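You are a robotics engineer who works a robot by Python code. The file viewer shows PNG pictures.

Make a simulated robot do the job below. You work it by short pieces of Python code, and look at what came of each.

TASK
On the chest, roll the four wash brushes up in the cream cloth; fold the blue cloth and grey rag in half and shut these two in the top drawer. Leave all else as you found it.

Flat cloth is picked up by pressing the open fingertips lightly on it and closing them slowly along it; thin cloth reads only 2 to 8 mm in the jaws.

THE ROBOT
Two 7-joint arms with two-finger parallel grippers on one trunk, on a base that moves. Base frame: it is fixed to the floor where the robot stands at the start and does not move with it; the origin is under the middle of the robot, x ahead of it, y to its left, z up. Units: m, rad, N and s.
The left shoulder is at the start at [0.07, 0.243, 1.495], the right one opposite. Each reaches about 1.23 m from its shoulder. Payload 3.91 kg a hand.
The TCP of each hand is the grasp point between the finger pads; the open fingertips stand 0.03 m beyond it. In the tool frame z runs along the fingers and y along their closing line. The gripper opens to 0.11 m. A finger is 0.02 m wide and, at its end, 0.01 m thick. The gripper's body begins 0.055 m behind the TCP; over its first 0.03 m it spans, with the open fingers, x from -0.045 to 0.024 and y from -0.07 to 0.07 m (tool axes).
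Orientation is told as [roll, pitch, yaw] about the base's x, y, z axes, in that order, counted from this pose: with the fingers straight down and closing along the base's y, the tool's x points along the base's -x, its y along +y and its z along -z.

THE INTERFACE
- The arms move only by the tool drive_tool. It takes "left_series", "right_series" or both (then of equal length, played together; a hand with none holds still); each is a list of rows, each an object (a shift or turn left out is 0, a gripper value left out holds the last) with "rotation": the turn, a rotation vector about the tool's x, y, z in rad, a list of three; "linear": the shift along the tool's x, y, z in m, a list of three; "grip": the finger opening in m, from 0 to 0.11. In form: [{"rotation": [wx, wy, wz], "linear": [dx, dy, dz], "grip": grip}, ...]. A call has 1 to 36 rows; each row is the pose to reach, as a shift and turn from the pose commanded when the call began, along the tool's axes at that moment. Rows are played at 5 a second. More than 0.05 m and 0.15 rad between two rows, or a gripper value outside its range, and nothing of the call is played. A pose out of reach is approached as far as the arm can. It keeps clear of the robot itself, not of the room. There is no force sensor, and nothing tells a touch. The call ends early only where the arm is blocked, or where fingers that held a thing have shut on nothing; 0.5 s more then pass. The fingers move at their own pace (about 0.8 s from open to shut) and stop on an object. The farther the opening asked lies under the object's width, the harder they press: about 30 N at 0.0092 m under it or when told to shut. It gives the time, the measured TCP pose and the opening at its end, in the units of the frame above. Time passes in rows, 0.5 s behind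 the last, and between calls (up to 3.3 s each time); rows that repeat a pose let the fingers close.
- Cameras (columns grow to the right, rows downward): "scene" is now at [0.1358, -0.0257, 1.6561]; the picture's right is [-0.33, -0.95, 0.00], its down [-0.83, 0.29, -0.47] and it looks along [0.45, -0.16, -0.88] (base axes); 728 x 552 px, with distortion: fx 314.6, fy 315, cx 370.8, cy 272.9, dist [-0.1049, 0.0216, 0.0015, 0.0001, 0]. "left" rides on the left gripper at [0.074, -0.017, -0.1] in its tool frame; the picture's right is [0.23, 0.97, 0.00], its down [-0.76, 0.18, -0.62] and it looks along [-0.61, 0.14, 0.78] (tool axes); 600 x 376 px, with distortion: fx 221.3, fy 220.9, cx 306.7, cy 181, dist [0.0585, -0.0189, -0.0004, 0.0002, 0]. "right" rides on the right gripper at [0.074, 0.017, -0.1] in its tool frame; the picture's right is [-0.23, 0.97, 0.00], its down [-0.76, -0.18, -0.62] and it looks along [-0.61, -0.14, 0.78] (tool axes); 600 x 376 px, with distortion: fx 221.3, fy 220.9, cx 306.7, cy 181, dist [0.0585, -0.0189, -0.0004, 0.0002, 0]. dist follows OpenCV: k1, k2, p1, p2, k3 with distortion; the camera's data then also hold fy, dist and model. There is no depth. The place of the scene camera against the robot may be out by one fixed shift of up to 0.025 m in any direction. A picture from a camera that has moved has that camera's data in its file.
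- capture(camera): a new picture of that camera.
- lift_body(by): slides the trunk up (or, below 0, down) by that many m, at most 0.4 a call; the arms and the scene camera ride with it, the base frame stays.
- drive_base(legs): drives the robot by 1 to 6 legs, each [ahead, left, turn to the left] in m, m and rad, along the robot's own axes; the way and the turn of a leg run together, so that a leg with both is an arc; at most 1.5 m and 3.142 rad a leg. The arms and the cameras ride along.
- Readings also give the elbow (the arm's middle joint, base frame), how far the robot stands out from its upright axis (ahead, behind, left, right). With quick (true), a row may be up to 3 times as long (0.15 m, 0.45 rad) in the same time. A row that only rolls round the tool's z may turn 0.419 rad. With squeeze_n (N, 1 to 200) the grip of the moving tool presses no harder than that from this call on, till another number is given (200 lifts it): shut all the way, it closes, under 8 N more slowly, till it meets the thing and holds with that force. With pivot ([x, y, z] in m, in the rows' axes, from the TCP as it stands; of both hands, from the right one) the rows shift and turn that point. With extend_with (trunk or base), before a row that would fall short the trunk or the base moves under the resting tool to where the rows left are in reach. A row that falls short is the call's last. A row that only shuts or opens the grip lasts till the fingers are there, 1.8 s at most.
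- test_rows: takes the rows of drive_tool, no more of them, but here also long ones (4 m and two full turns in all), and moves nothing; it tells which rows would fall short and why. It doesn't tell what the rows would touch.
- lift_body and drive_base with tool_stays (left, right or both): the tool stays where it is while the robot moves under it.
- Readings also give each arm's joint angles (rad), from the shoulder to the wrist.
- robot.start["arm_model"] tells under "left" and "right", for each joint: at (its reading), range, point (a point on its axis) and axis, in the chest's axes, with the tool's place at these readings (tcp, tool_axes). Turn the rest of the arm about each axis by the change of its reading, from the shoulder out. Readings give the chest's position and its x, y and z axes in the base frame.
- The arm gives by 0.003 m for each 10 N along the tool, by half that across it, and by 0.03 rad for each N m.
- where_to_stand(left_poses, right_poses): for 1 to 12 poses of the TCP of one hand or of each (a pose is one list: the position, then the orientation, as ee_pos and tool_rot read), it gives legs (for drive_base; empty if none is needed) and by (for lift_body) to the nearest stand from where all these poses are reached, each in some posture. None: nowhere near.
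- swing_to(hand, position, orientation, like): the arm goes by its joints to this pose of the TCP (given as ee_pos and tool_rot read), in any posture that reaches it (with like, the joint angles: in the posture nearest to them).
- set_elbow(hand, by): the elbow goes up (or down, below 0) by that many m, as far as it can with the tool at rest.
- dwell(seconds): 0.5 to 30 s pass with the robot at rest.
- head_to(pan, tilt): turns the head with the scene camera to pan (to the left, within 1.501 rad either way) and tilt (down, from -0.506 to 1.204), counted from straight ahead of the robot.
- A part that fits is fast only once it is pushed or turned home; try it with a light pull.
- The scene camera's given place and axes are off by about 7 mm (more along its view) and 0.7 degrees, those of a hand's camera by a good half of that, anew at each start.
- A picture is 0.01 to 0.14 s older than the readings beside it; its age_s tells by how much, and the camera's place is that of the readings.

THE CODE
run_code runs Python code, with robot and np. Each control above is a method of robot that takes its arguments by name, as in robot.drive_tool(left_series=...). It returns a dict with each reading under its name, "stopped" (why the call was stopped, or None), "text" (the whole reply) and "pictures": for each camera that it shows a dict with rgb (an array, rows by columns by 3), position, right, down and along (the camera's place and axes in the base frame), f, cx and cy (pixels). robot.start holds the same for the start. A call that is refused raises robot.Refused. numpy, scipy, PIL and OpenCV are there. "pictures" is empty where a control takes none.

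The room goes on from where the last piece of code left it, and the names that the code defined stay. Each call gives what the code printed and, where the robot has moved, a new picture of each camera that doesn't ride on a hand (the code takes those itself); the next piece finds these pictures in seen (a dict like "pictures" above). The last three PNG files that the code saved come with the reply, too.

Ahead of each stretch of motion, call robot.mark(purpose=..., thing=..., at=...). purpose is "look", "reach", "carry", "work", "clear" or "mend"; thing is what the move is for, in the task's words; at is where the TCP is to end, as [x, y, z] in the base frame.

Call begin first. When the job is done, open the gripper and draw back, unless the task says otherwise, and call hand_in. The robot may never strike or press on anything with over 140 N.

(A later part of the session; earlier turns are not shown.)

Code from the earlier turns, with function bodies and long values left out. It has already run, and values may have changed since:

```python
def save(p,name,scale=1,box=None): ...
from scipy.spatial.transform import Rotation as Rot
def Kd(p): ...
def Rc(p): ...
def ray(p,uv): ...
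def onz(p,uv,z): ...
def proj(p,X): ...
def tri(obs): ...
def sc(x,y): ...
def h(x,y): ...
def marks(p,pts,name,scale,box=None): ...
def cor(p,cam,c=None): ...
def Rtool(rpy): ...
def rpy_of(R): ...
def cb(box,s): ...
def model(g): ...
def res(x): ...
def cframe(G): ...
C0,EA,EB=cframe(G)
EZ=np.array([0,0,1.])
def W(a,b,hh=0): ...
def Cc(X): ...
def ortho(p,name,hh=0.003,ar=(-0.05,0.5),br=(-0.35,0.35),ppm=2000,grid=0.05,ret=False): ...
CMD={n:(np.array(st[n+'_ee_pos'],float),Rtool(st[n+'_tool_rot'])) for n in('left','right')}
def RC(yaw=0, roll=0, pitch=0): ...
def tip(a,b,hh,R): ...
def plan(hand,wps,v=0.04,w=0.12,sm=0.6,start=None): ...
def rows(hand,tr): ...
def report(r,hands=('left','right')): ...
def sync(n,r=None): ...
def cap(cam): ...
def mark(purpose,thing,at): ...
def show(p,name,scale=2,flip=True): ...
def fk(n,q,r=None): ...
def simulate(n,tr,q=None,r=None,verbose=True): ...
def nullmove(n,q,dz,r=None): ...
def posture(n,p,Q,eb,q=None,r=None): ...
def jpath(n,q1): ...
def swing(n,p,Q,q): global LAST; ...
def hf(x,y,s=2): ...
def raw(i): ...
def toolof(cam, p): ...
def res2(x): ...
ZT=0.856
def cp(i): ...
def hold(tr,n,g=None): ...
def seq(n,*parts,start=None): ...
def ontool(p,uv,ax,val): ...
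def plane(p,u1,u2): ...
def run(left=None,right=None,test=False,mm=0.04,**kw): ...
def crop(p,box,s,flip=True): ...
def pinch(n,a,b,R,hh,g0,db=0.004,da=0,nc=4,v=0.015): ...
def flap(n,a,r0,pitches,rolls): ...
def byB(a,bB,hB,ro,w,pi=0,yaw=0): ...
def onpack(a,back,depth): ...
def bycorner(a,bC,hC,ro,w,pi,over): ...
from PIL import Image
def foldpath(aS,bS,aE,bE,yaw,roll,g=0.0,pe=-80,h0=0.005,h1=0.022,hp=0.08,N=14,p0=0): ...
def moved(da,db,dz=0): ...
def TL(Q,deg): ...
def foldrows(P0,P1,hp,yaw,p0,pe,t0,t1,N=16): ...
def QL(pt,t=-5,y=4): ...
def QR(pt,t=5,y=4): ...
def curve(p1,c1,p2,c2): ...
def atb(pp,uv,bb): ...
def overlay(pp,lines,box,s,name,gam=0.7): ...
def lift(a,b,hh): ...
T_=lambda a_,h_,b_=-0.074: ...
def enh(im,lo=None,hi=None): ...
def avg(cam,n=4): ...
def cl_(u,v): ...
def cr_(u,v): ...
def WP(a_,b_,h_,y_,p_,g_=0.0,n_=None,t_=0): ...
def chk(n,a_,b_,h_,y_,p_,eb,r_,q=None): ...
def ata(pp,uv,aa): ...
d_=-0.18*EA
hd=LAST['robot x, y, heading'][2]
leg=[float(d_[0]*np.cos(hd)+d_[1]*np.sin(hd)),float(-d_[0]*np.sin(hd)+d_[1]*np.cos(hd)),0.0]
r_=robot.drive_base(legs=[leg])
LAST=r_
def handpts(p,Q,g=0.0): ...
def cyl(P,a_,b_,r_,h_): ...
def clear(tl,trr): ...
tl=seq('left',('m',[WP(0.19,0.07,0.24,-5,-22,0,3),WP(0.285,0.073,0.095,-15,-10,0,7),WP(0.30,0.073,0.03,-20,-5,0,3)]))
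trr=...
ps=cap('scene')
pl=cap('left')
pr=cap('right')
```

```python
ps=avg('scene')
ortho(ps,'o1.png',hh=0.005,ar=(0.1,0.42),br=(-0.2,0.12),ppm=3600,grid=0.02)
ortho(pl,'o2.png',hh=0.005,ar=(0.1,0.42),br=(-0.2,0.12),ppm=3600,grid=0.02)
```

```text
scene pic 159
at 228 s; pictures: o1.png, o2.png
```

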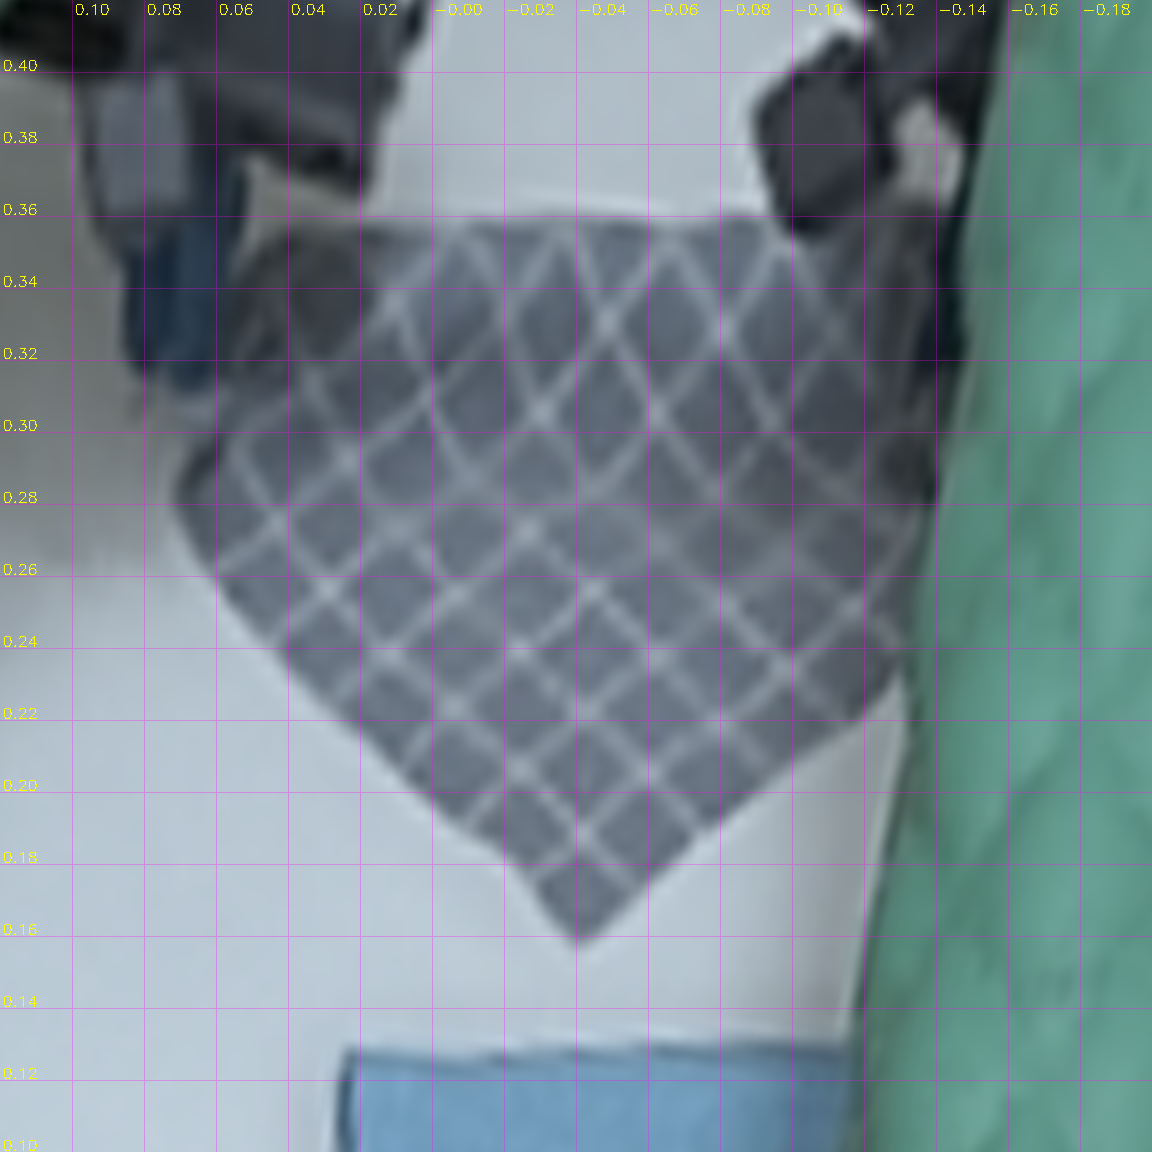

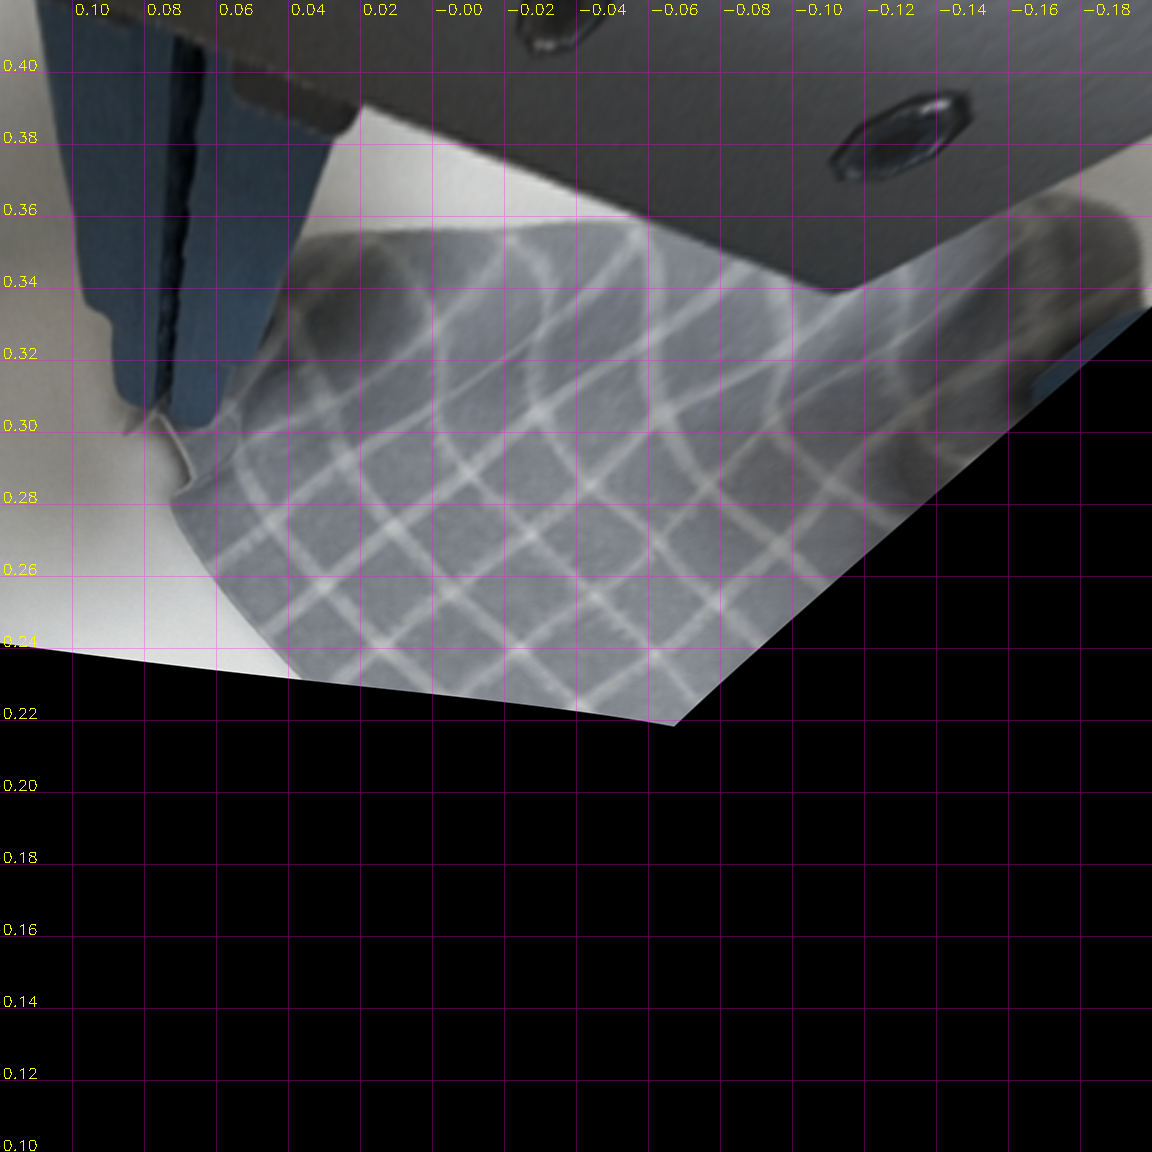

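```python
trr=seq('right',('m',[WP(0.294,-0.14,0.028,-44,-14,0.03,1),WP(0.293,-0.139,0.031,-44,-14,0.036,2),WP(0.275,-0.125,0.075,-44,-12,0.036,2),WP(0.20,-0.05,0.06,-45,-7,0.036,3),WP(0.181,-0.0337,0.024,-45,-4,0.036,2)],dict(sm=0.5)))
clear([(CMD['left'][0],CMD['left'][1],0.0)],trr);run(right=trr,test=True)
mark('reach','grey rag',tip(0.181,-0.0337,0.004,trr[-1][1]))
run(right=trr)
pr=cap('right');show(pr,'r1.png')
ortho(pr,'o2.png',hh=0.005,ar=(0.1,0.3),br=(-0.14,0.06),ppm=5000,grid=0.02)
```

```text
{'glass': np.float64(0.032), 'bottle': np.float64(0.032), 'hands': np.float64(0.033)}
right sim end q [ 0.3  -0.19  0.19  1.6  -0.25 -1.78  0.76] elbow [-0.324 -0.032  0.139] min b -0.098 min h 0.139 max err 0.0001 margin [1.45 0.21 2.29 0.88 2.62 0.22 2.24]
11 rows: every row is in reach
right t 230.7 tip [ 0.1815 -0.0336  0.0244] err mm [ 0.4 -0.1  0.4] rot [ 0.001 -0.005  0.001] w 0.0355 q [0.281, -0.138, 0.134, 1.621, -0.176, -1.798, 0.817] elb [-0.33 -0.06  0.13]
right pic 160
at 231 s; pictures: scene, r1.png, o2.png
```

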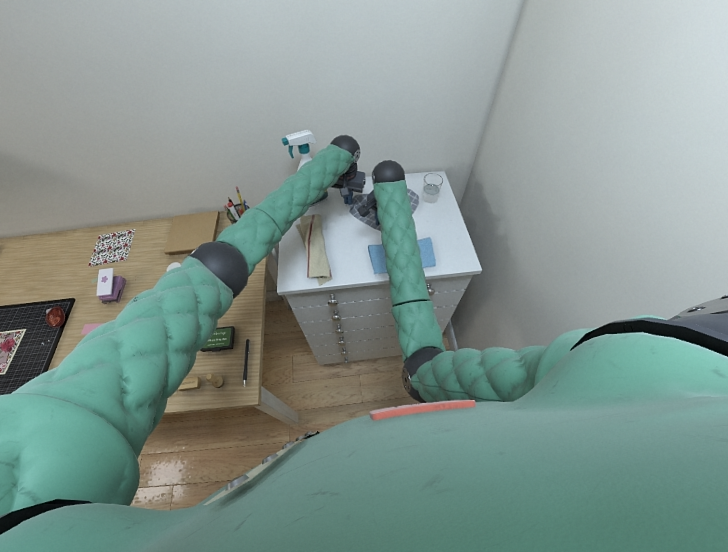

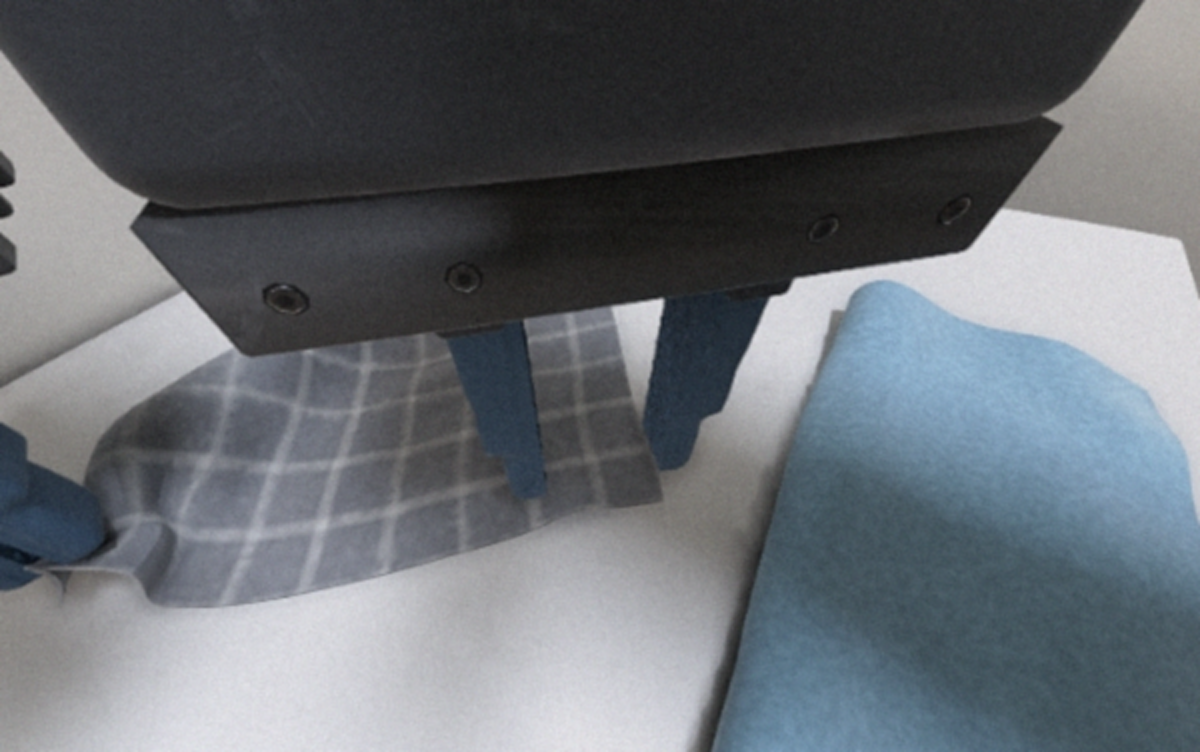

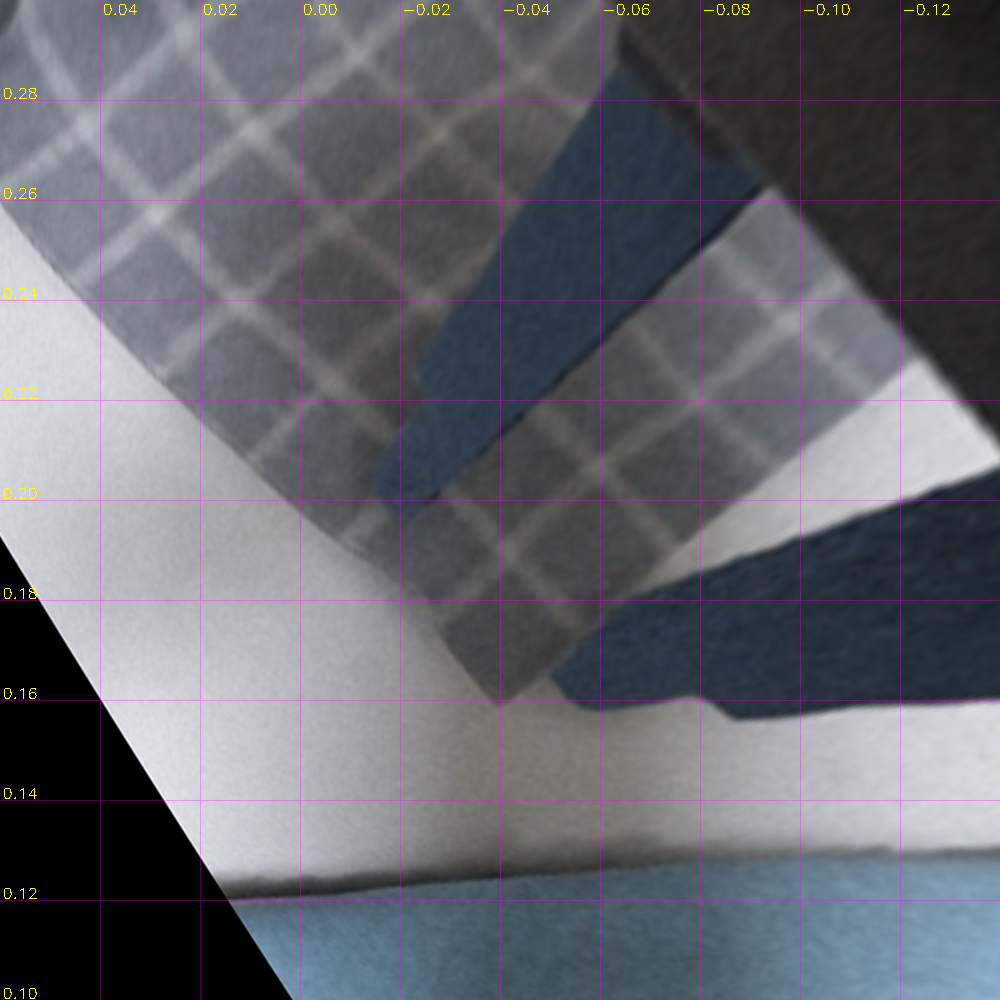

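```python
Qc=TL(RC(yaw=-48,pitch=0),-0.4)@Rot.from_euler('y',0,degrees=True).as_matrix()
# lean the fingers a little along their own width only, so both tips stay level
def RY(yaw,lean=0,t=0): return TL(Rot.from_euler('z',yaw,degrees=True).as_matrix()@RC(pitch=lean),t)
Qc=RY(-48,-3,-0.4)
print(Qc[:,1]@EZ,Qc[:,2]@EZ)
u_=np.array([0.76,0.65]);c_=np.array([0.1843,-0.0341])
trr=seq('right',('m',[(tip(*c_,0.011,Qc),Qc,0.036,1.5),(tip(*c_,0.0034,Qc),Qc,0.036,1.5)]))
trr+=[(tip(*(c_+u_*0.008*(i+1)/5),0.0034,Qc),Qc,0.036*(1-(i+1)/5)) for i in range(5)]
run(right=trr)
pr=cap('right');Image.fromarray(enh(crop(pr,(200,160,400,300),6))).save('z.png')
```

```text
-0.006971692723353922 -0.9986051988572399
right t 233.0 tip [ 0.1911 -0.0287  0.006 ] err mm [0.8 0.  2.6] rot [0.003 0.002 0.   ] w 0.0 q [0.312, -0.143, 0.133, 1.538, -0.227, -1.794, 0.878] elb [-0.32 -0.05  0.14]
right pic 161
at 233 s; pictures: scene, z.png
```

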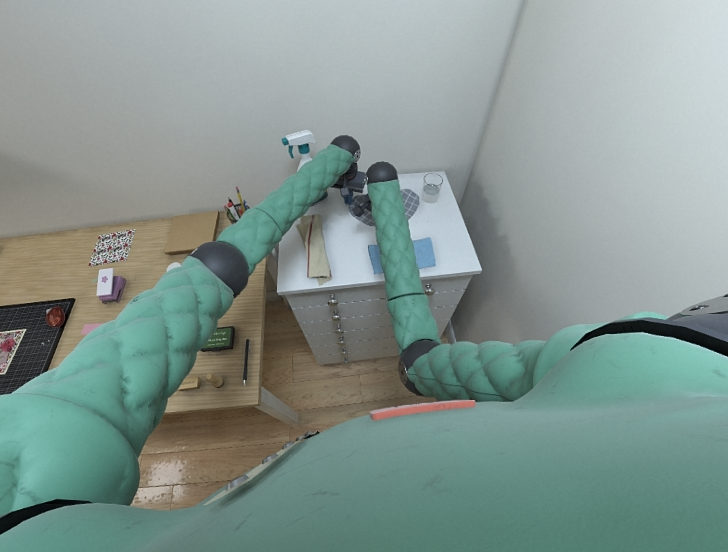

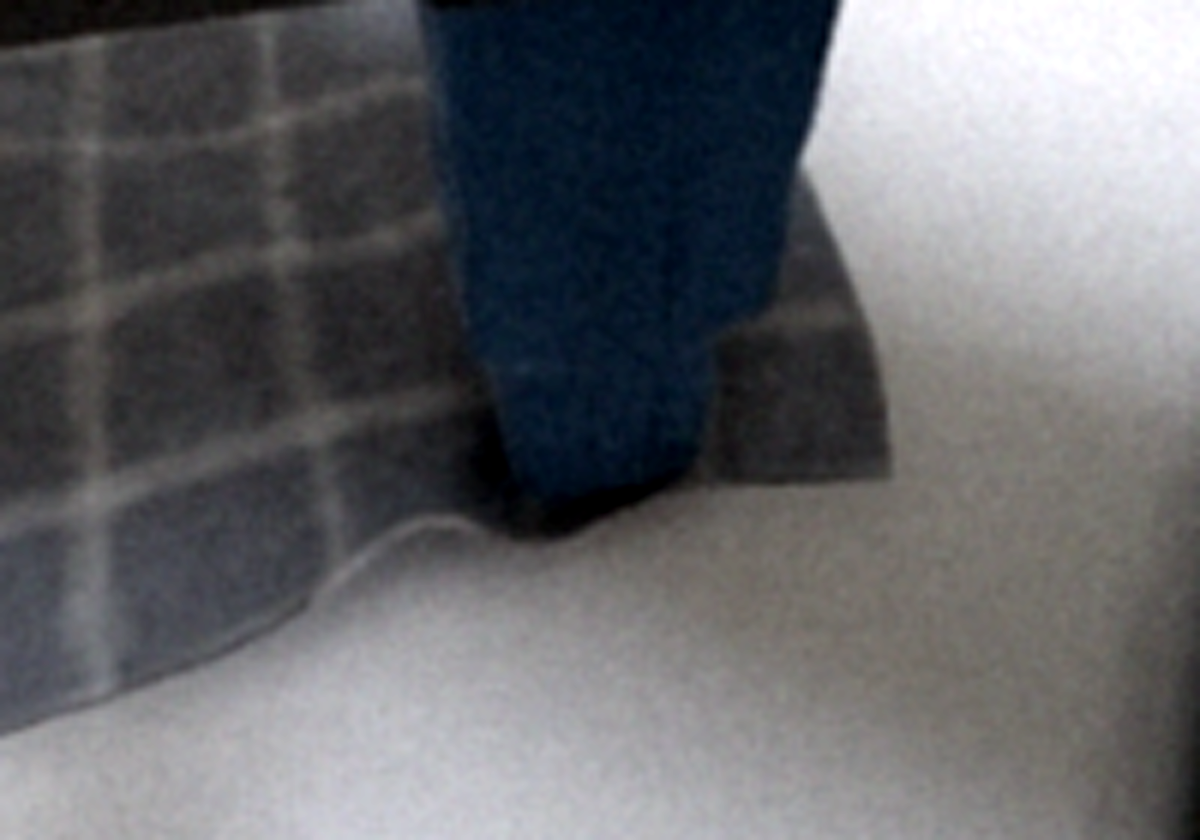

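```python
cu=lambda x_,y_:hf((200+(x_+.5)/6)*2-.5,(160+(y_+.5)/6)*2-.5)
Cn=Cc(onz(pr,cu(890,475),ZT+0.005));print(Cn.round(4),Cc(onz(pr,cu(862,310),ZT+0.005)).round(4),Cc(onz(pr,cu(690,487),ZT+0.005)).round(4),Cc(onz(pr,cu(100,695),ZT+0.005)).round(4))
v_=np.array([0.65,-0.76])
E_=Cc(onz(pr,cu(880,385),ZT+0.005))[:2];print('edge mid',E_, (E_-Cn[:2])@u_,(E_-Cn[:2])@v_)
```

```text
[ 0.1592 -0.0375  0.005 ] [ 0.1695 -0.0569  0.005 ] [ 0.1771 -0.0257  0.005 ] [0.2166 0.0213 0.005 ]
edge mid [ 0.164  -0.0479] -0.003051417295720874 0.01106589340877454
at 233 s; pictures: none, as the robot has not moved
```

```python
u_=np.array([0.82,0.57]);c_=np.array([0.1763,-0.0394])
Qc=RY(-55,0,2.7)
mark('mend','grey rag',tip(*c_,0.004,Qc))
trr=seq('right',('m',[(tip(0.188,-0.031,0.013,RY(-50,-2,0.5)),RY(-50,-2,0.5),0.012,1),(tip(*c_,0.014,Qc),Qc,0.038,2),(tip(*c_,0.0095,Qc),Qc,0.038,1.5),(tip(*c_,0.0018,Qc),Qc,0.038,1.5)],dict(sm=0.3)))
trr+=[(tip(*(c_+u_*0.002*(i+1)),0.0018,TL(Qc,0.2*(i+1))),TL(Qc,0.2*(i+1)),0.038-0.004*(i+1)) for i in range(3)]
run(right=trr)
pr=cap('right');Image.fromarray(enh(crop(pr,(200,160,400,300),6))).save('z.png')
```

```text
right t 235.4 tip [ 0.1816 -0.0363  0.0061] err mm [ 0.5 -0.3  4.3] rot [-0.002  0.005  0.001] w 0.0257 q [0.283, -0.106, 0.126, 1.58, -0.113, -1.792, 1.014] elb [-0.33 -0.07  0.13]
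right pic 162
at 235 s; pictures: scene, z.png
```

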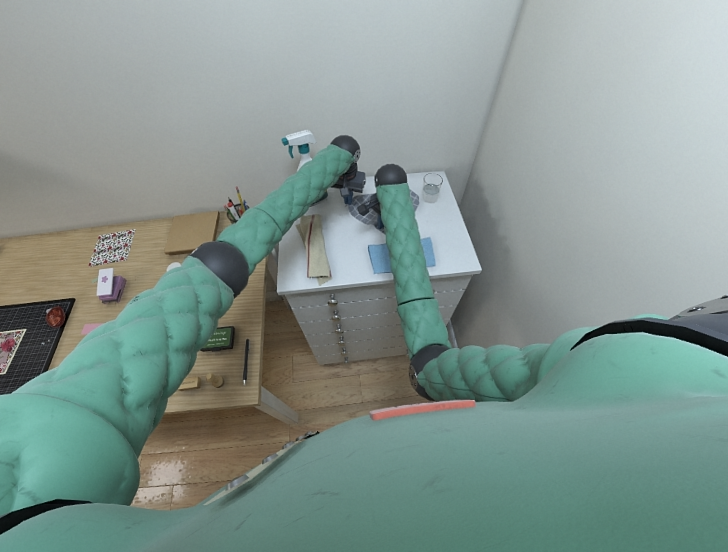

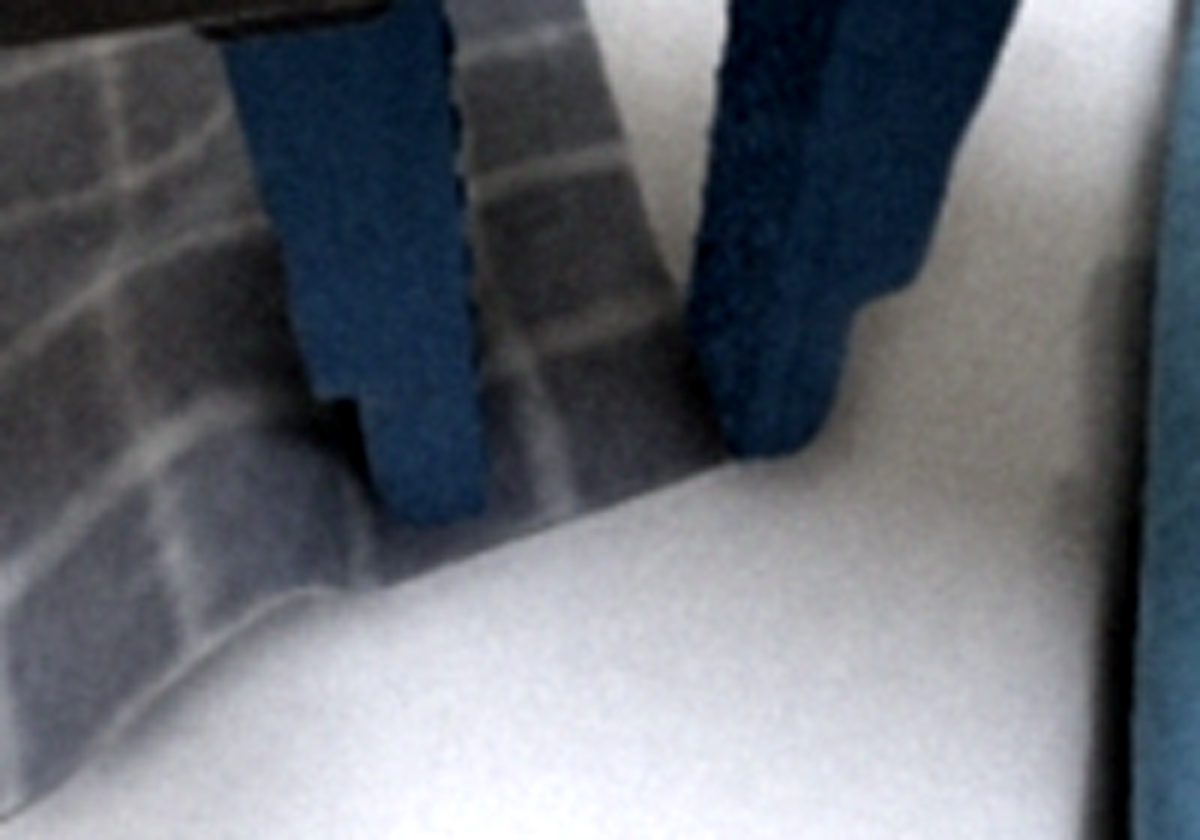

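```python
P0=Cc(onz(pr,cu(735,462),ZT+0.0055))[:2];P1=Cc(onz(pr,cu(385,587),ZT+0.0055))[:2];P2=Cc(onz(pr,cu(565,515),ZT+0.0055))[:2]
print(P0,P1,np.linalg.norm(P1-P0),np.linalg.norm(P2-P0),(P1-P0)/np.linalg.norm(P1-P0))
cc=np.array([0.1816,-0.0363]);print('corner u',(P0-cc)@u_,'base u',(P1-cc)@u_)
w0=0.046;c_=cc+u_*(-0.0128-0.0015+w0/2)
Qc=RY(-55,0,0.6)
trr=seq('right',('m',[(tip(*(cc-u_*0.001),0.017,Qc),Qc,0.03,1.5),(tip(*c_,0.019,Qc),Qc,w0,1.5),(tip(*c_,0.011,Qc),Qc,w0,1.5),(tip(*c_,0.0022,Qc),Qc,w0,1.5)],dict(sm=0.3)))
trr+=[(tip(*(c_+u_*0.002*(i+1)),0.0022,Qc),Qc,w0-0.004*(i+1)) for i in range(3)]
run(right=trr)
pr=cap('right');Image.fromarray(enh(crop(pr,(200,160,400,300),6))).save('z.png')
```

```text
[ 0.1645 -0.036 ] [ 0.1934 -0.01  ] 0.03892635627050551 0.0191309251156319 [0.7436 0.6687]
corner u -0.013855920816871424 base u 0.024714701175883397
right t 237.8 tip [ 0.1943 -0.028   0.0057] err mm [ 0.7 -0.1  3.5] rot [-0.004  0.004  0.001] w 0.0338 q [0.323, -0.108, 0.115, 1.522, -0.141, -1.817, 1.028] elb [-0.31 -0.07  0.14]
right pic 163
at 238 s; pictures: scene, z.png
```

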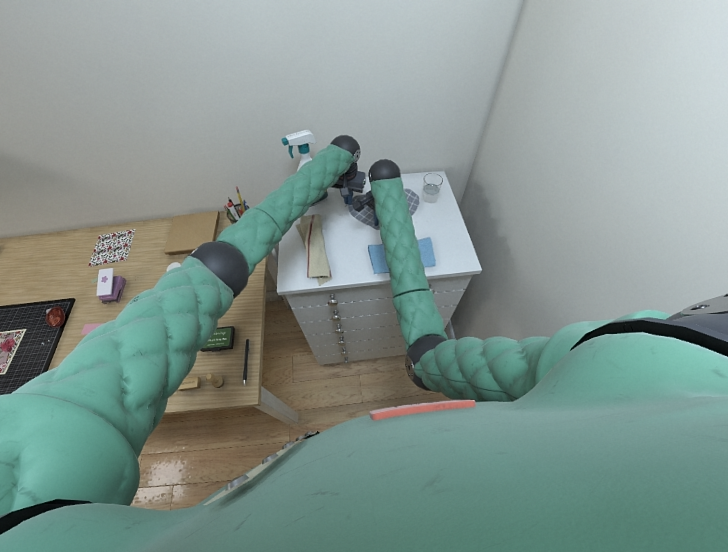

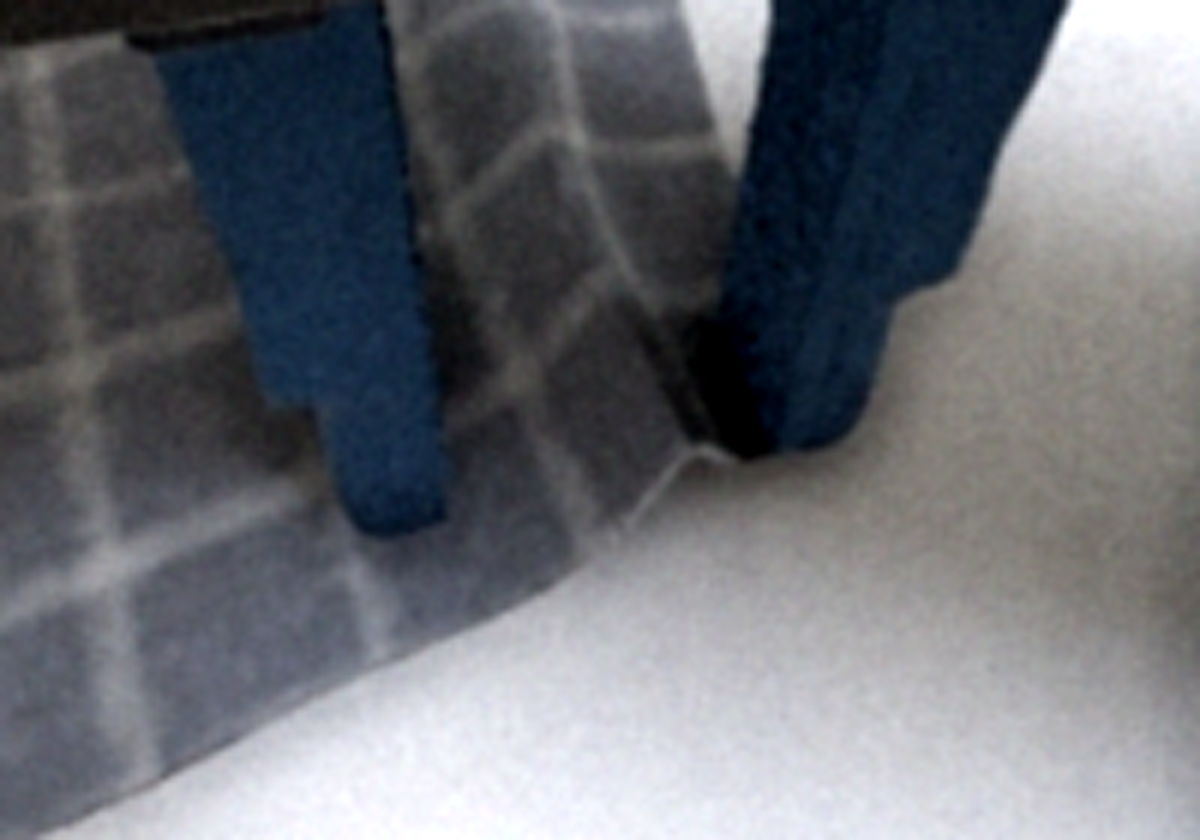

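```python
cc=c_+u_*0.006;w1=0.034
Qd=RY(-53,0,2.8)
trr=[(tip(*(cc-u_*0.0005),0.0035,Qd),Qd,w1)]
trr+=[(tip(*(cc-u_*0.0135*(i+1)/5),0.0035,Qd),Qd,w1*(1-(i+1)/5)) for i in range(5)]
run(right=trr)
pr=cap('right');Image.fromarray(enh(crop(pr,(200,160,400,300),6))).save('z.png')
```

```text
right t 239.2 tip [ 0.1838 -0.0355  0.006 ] err mm [ 1.2 -0.2  2.5] rot [ 0.002  0.001 -0.001] w 0.0023 q [0.288, -0.103, 0.122, 1.574, -0.108, -1.798, 0.988] elb [-0.32 -0.07  0.13]
right pic 164
at 239 s; pictures: scene, z.png
```

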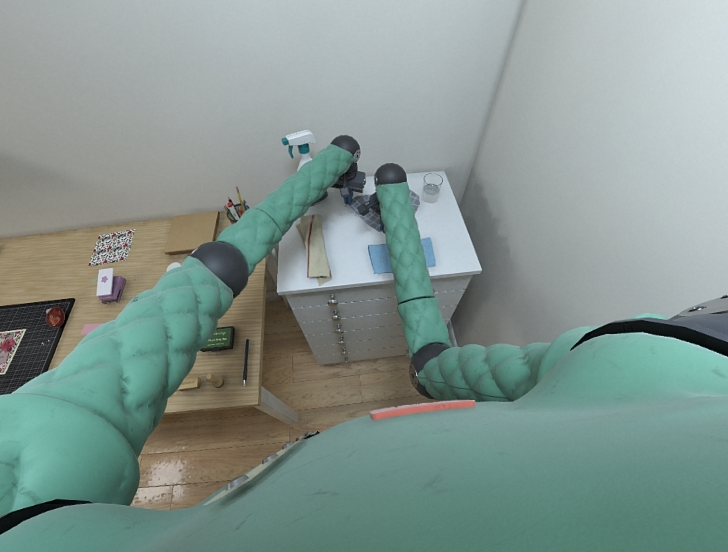

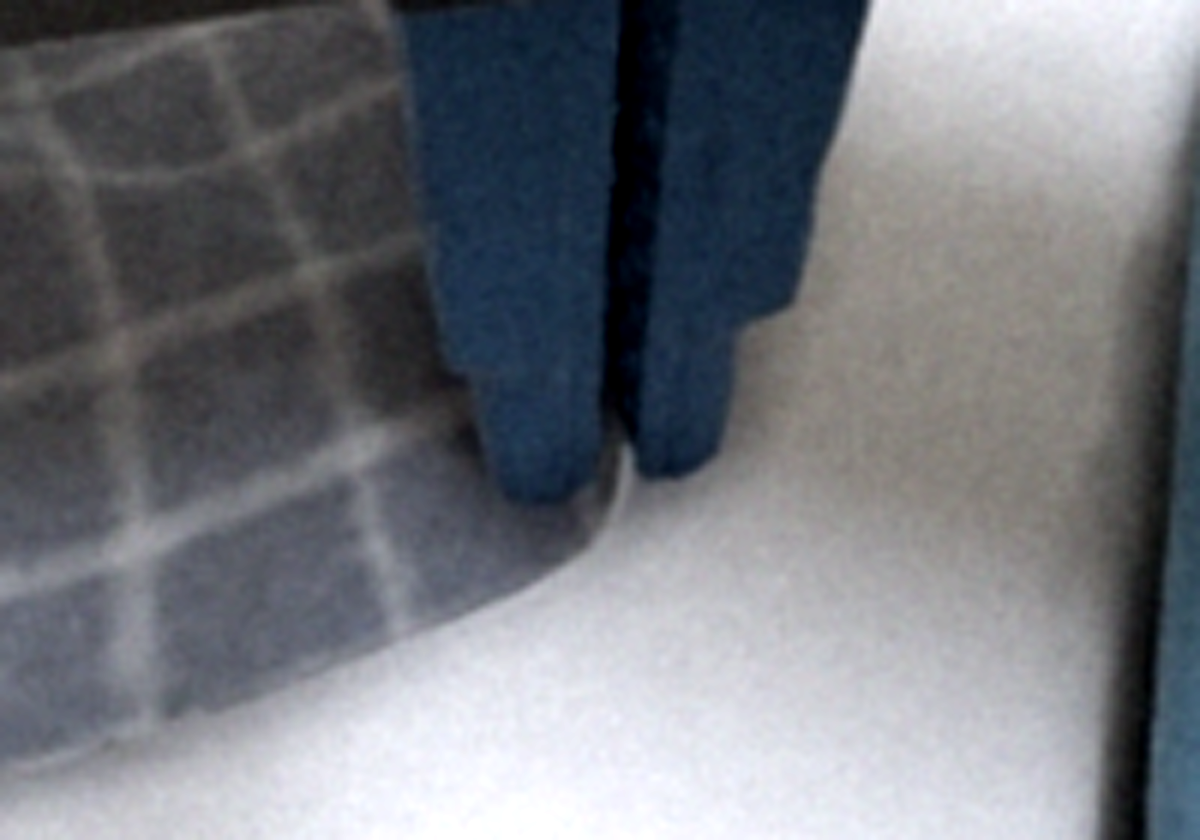

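```python
pl=cap('left');show(pl,'l1.png');show(pr,'r1.png');print(LAST['left_gripper_width'])
tl=seq('left',('m',[WP(0.285,0.07,0.05,-22,-6,0,2,-1),WP(0.235,0.062,0.13,-15,-14,0,4,-3),WP(0.185,0.058,0.25,0,-24,0,5,-3)]))
trr=seq('right',('m',[WP(0.185,-0.038,0.035,-48,-4,0,2,3),WP(0.188,-0.076,0.13,-22,-16,0,4,3),WP(0.185,-0.09,0.25,-2,-28,0,5,3)]))
clear(tl,trr);run(left=tl,right=trr,test=True)
print([round(float(np.linalg.norm((x_[0]+.03*x_[1][:,2])-(y_[0]+.03*y_[1][:,2]))),3) for x_,y_ in zip(tl,trr)])
```

```text
left pic 165
0.002
{'glass': np.float64(0.154), 'bottle': np.float64(0.035), 'hands': np.float64(0.023)}
left sim end q [ 0.8   0.15 -0.98  1.69  0.48 -1.68  0.87] elbow [-0.196  0.438  0.278] min b 0.343 min h 0.278 max err 0.0001 margin [1.95 0.36 1.5  0.82 2.17 0.33 2.14]
right sim end q [ 0.29  0.2  -0.05  2.04  0.16 -1.81  0.32] elbow [-0.294 -0.231  0.14 ] min b -0.231 min h 0.124 max err 0.0 margin [1.4  0.31 2.46 0.48 2.71 0.19 2.05]
13 rows: every row is in reach
[0.155, 0.148, 0.144, 0.142, 0.141, 0.142, 0.143, 0.144, 0.144, 0.145, 0.147, 0.148]
at 239 s; pictures: scene, l1.png, r1.png
```

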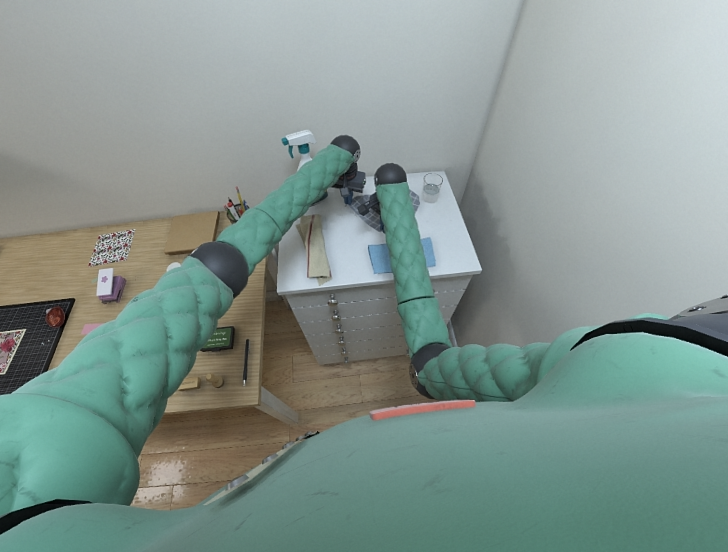

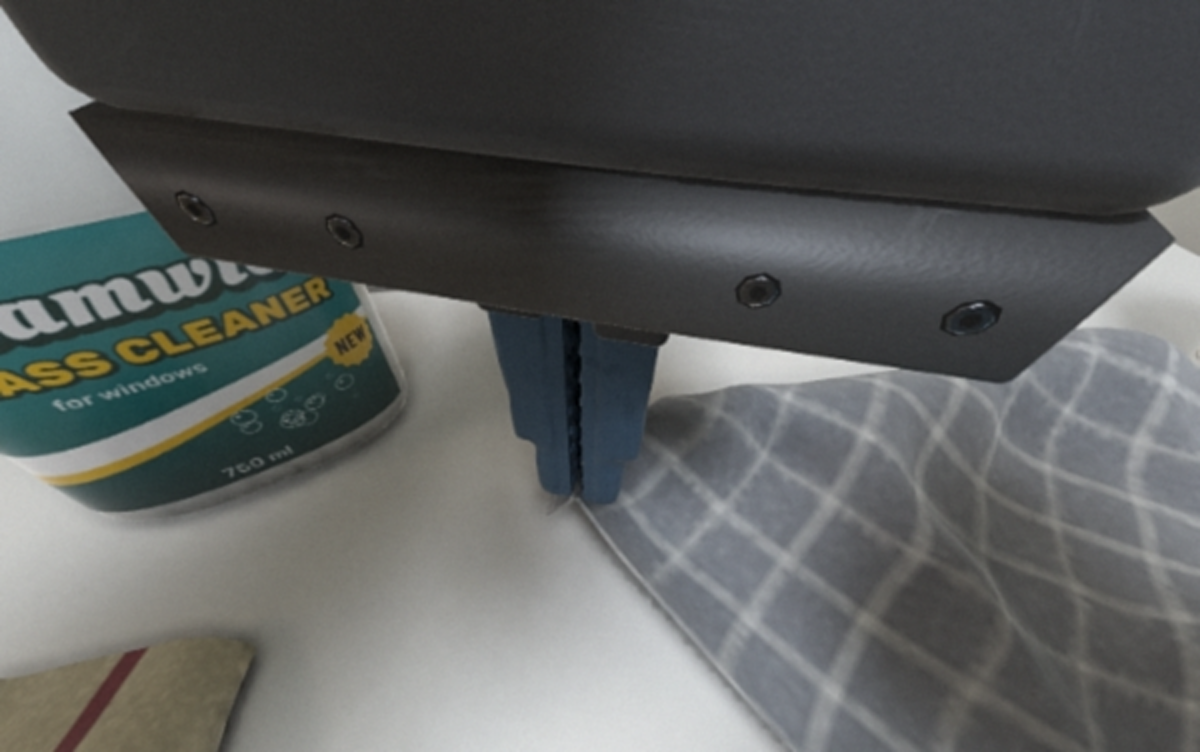

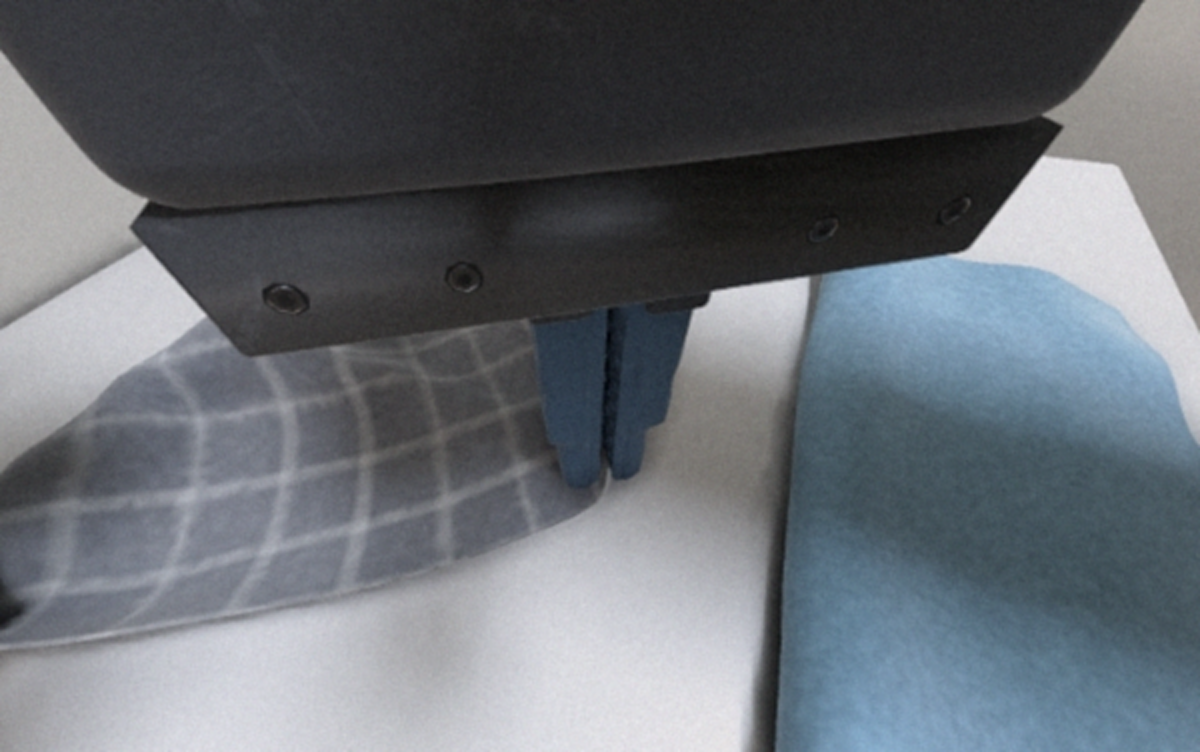

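```python
tl=seq('left',('m',[WP(0.29,0.072,0.05,-22,-6,0,2,-1),WP(0.24,0.066,0.13,-15,-14,0,4,-2),WP(0.19,0.062,0.26,0,-24,0,6,-2)]))
trr=seq('right',('m',[WP(0.185,-0.039,0.035,-48,-4,0,2,3),WP(0.19,-0.079,0.13,-22,-16,0,4,2),WP(0.19,-0.095,0.26,-3,-28,0,6,2)]))
clear(tl,trr)
mark('work','grey rag',tl[-1][0])
run(left=tl,right=trr)
ps=cap('scene');pl=cap('left');pr=cap('right');show(pl,'l1.png');show(pr,'r1.png')
Image.fromarray(crop(ps,(310,130,470,280),7,flip=False)).save('z.png')
```

```text
{'glass': np.float64(0.154), 'bottle': np.float64(0.034), 'hands': np.float64(0.028)}
left t 242.6 tip [0.1912 0.0621 0.2594] err mm [ 1.2 -0.  -0.6] rot [-0.002 -0.002 -0.002] w 0.002 q [0.817, 0.148, -0.979, 1.705, 0.48, -1.703, 0.871] elb [-0.2   0.44  0.29]
right t 242.6 tip [ 0.1906 -0.0941  0.2601] err mm [0.8 0.8 0.2] rot [-0.001  0.001 -0.003] w 0.0023 q [0.302, 0.206, -0.049, 2.049, 0.143, -1.843, 0.339] elb [-0.29 -0.23  0.14]
scene pic 166
left pic 167
right pic 168
at 245 s; pictures: scene, l1.png, r1.png, z.png
```

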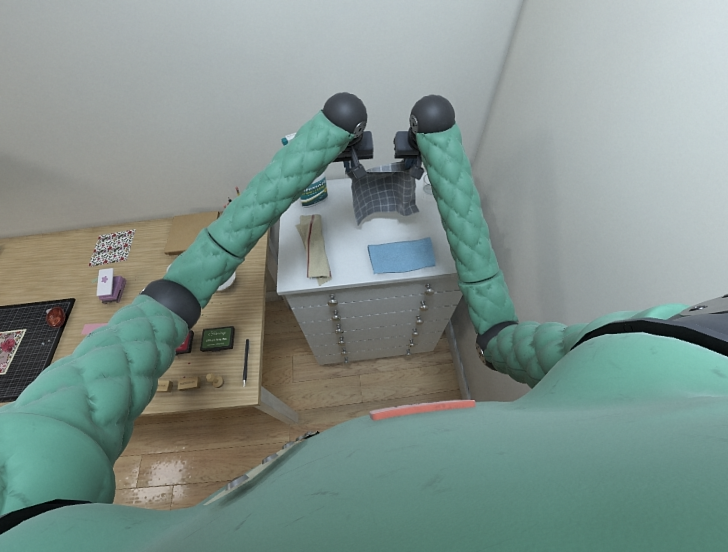

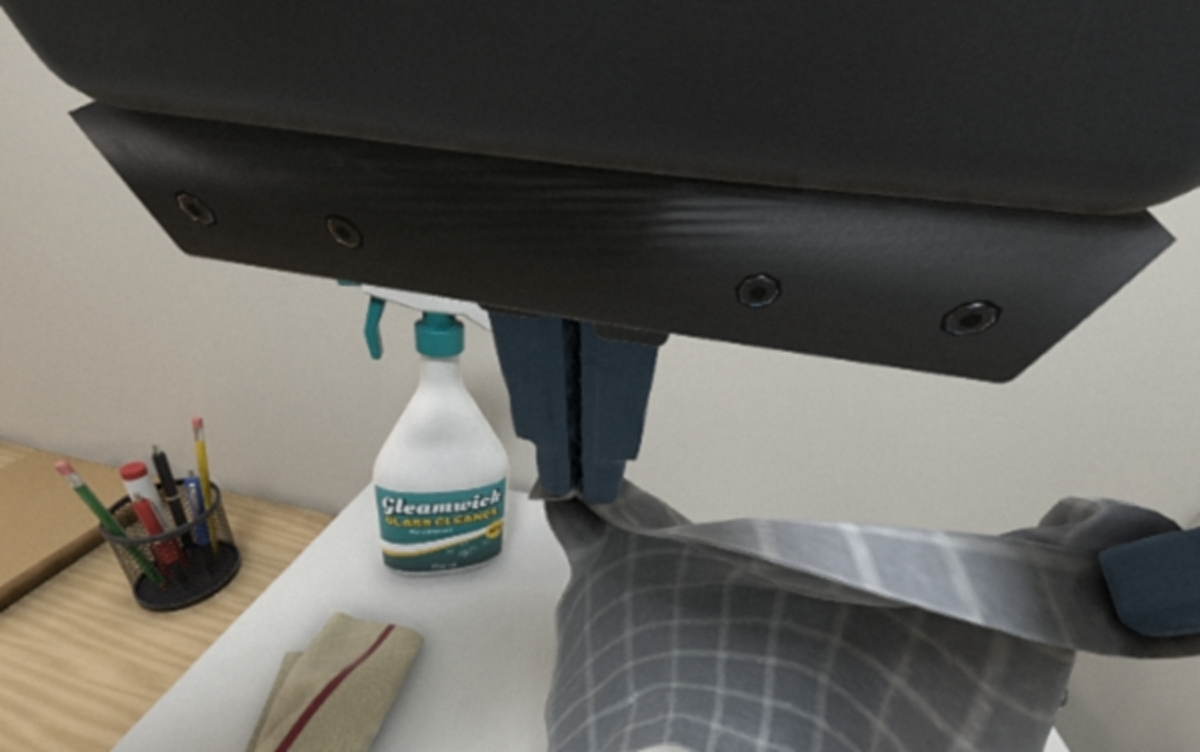

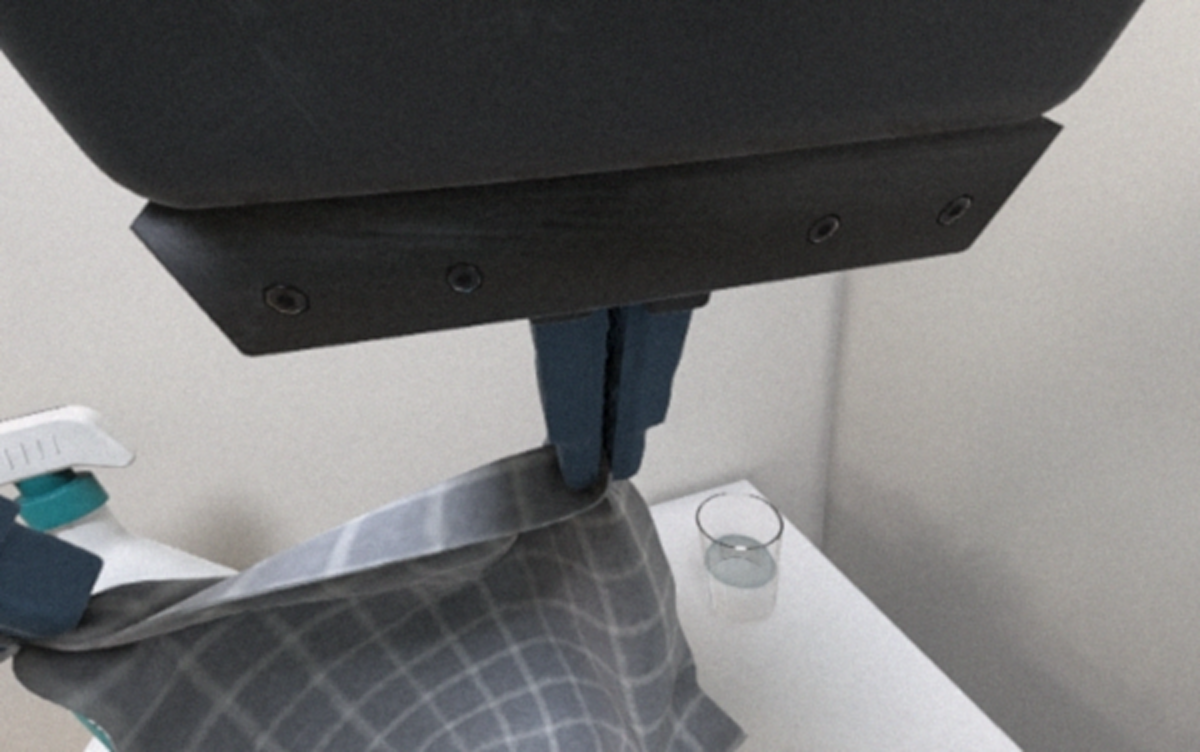

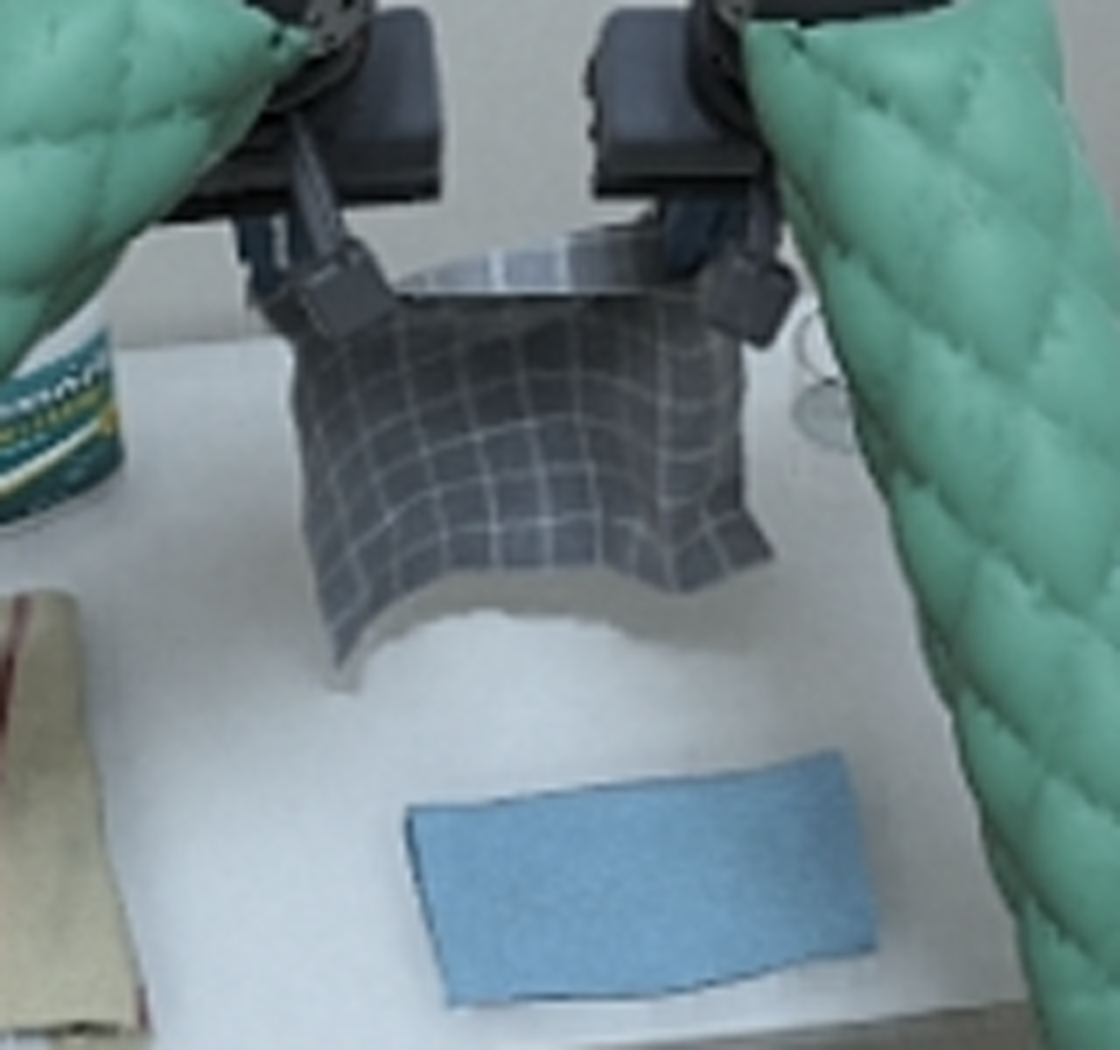

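```python
zs=lambda x_,y_:(310+(x_+.5)/7-.5,130+(y_+.5)/7-.5)
X,e=tri([(ps,zs(773,557)),(pr,hf(746,737))]);print('R bottom',Cc(X).round(3),e)
hB=Cc(X)[2]
for uv in[(340,665),(450,570),(520,565),(605,563),(682,592)]: print(uv,Cc(onz(ps,zs(*uv),ZT+hB)).round(3))
pl=avg('left');pr=avg('right');ps=avg('scene')
Image.fromarray(enh(crop(pl,(250,220,600,376),4),10,200)).save('l1.png');Image.fromarray(enh(crop(pr,(0,200,400,376),4),10,200)).save('r1.png')
Image.fromarray(enh(crop(ps,(345,155,430,235),13,flip=False),10,200)).save('z.png')
```

```text
R bottom [ 0.185 -0.144  0.087] [array([-0.8,  0.1]), array([-2.3,  0.8])]
(340, 665) [0.145 0.05  0.087]
(450, 570) [ 0.193 -0.003  0.087]
(520, 565) [ 0.193 -0.034  0.087]
(605, 563) [ 0.189 -0.072  0.087]
(682, 592) [ 0.169 -0.103  0.087]
left pic 169
right pic 170
scene pic 171
at 245 s; pictures: l1.png, r1.png, z.png
```

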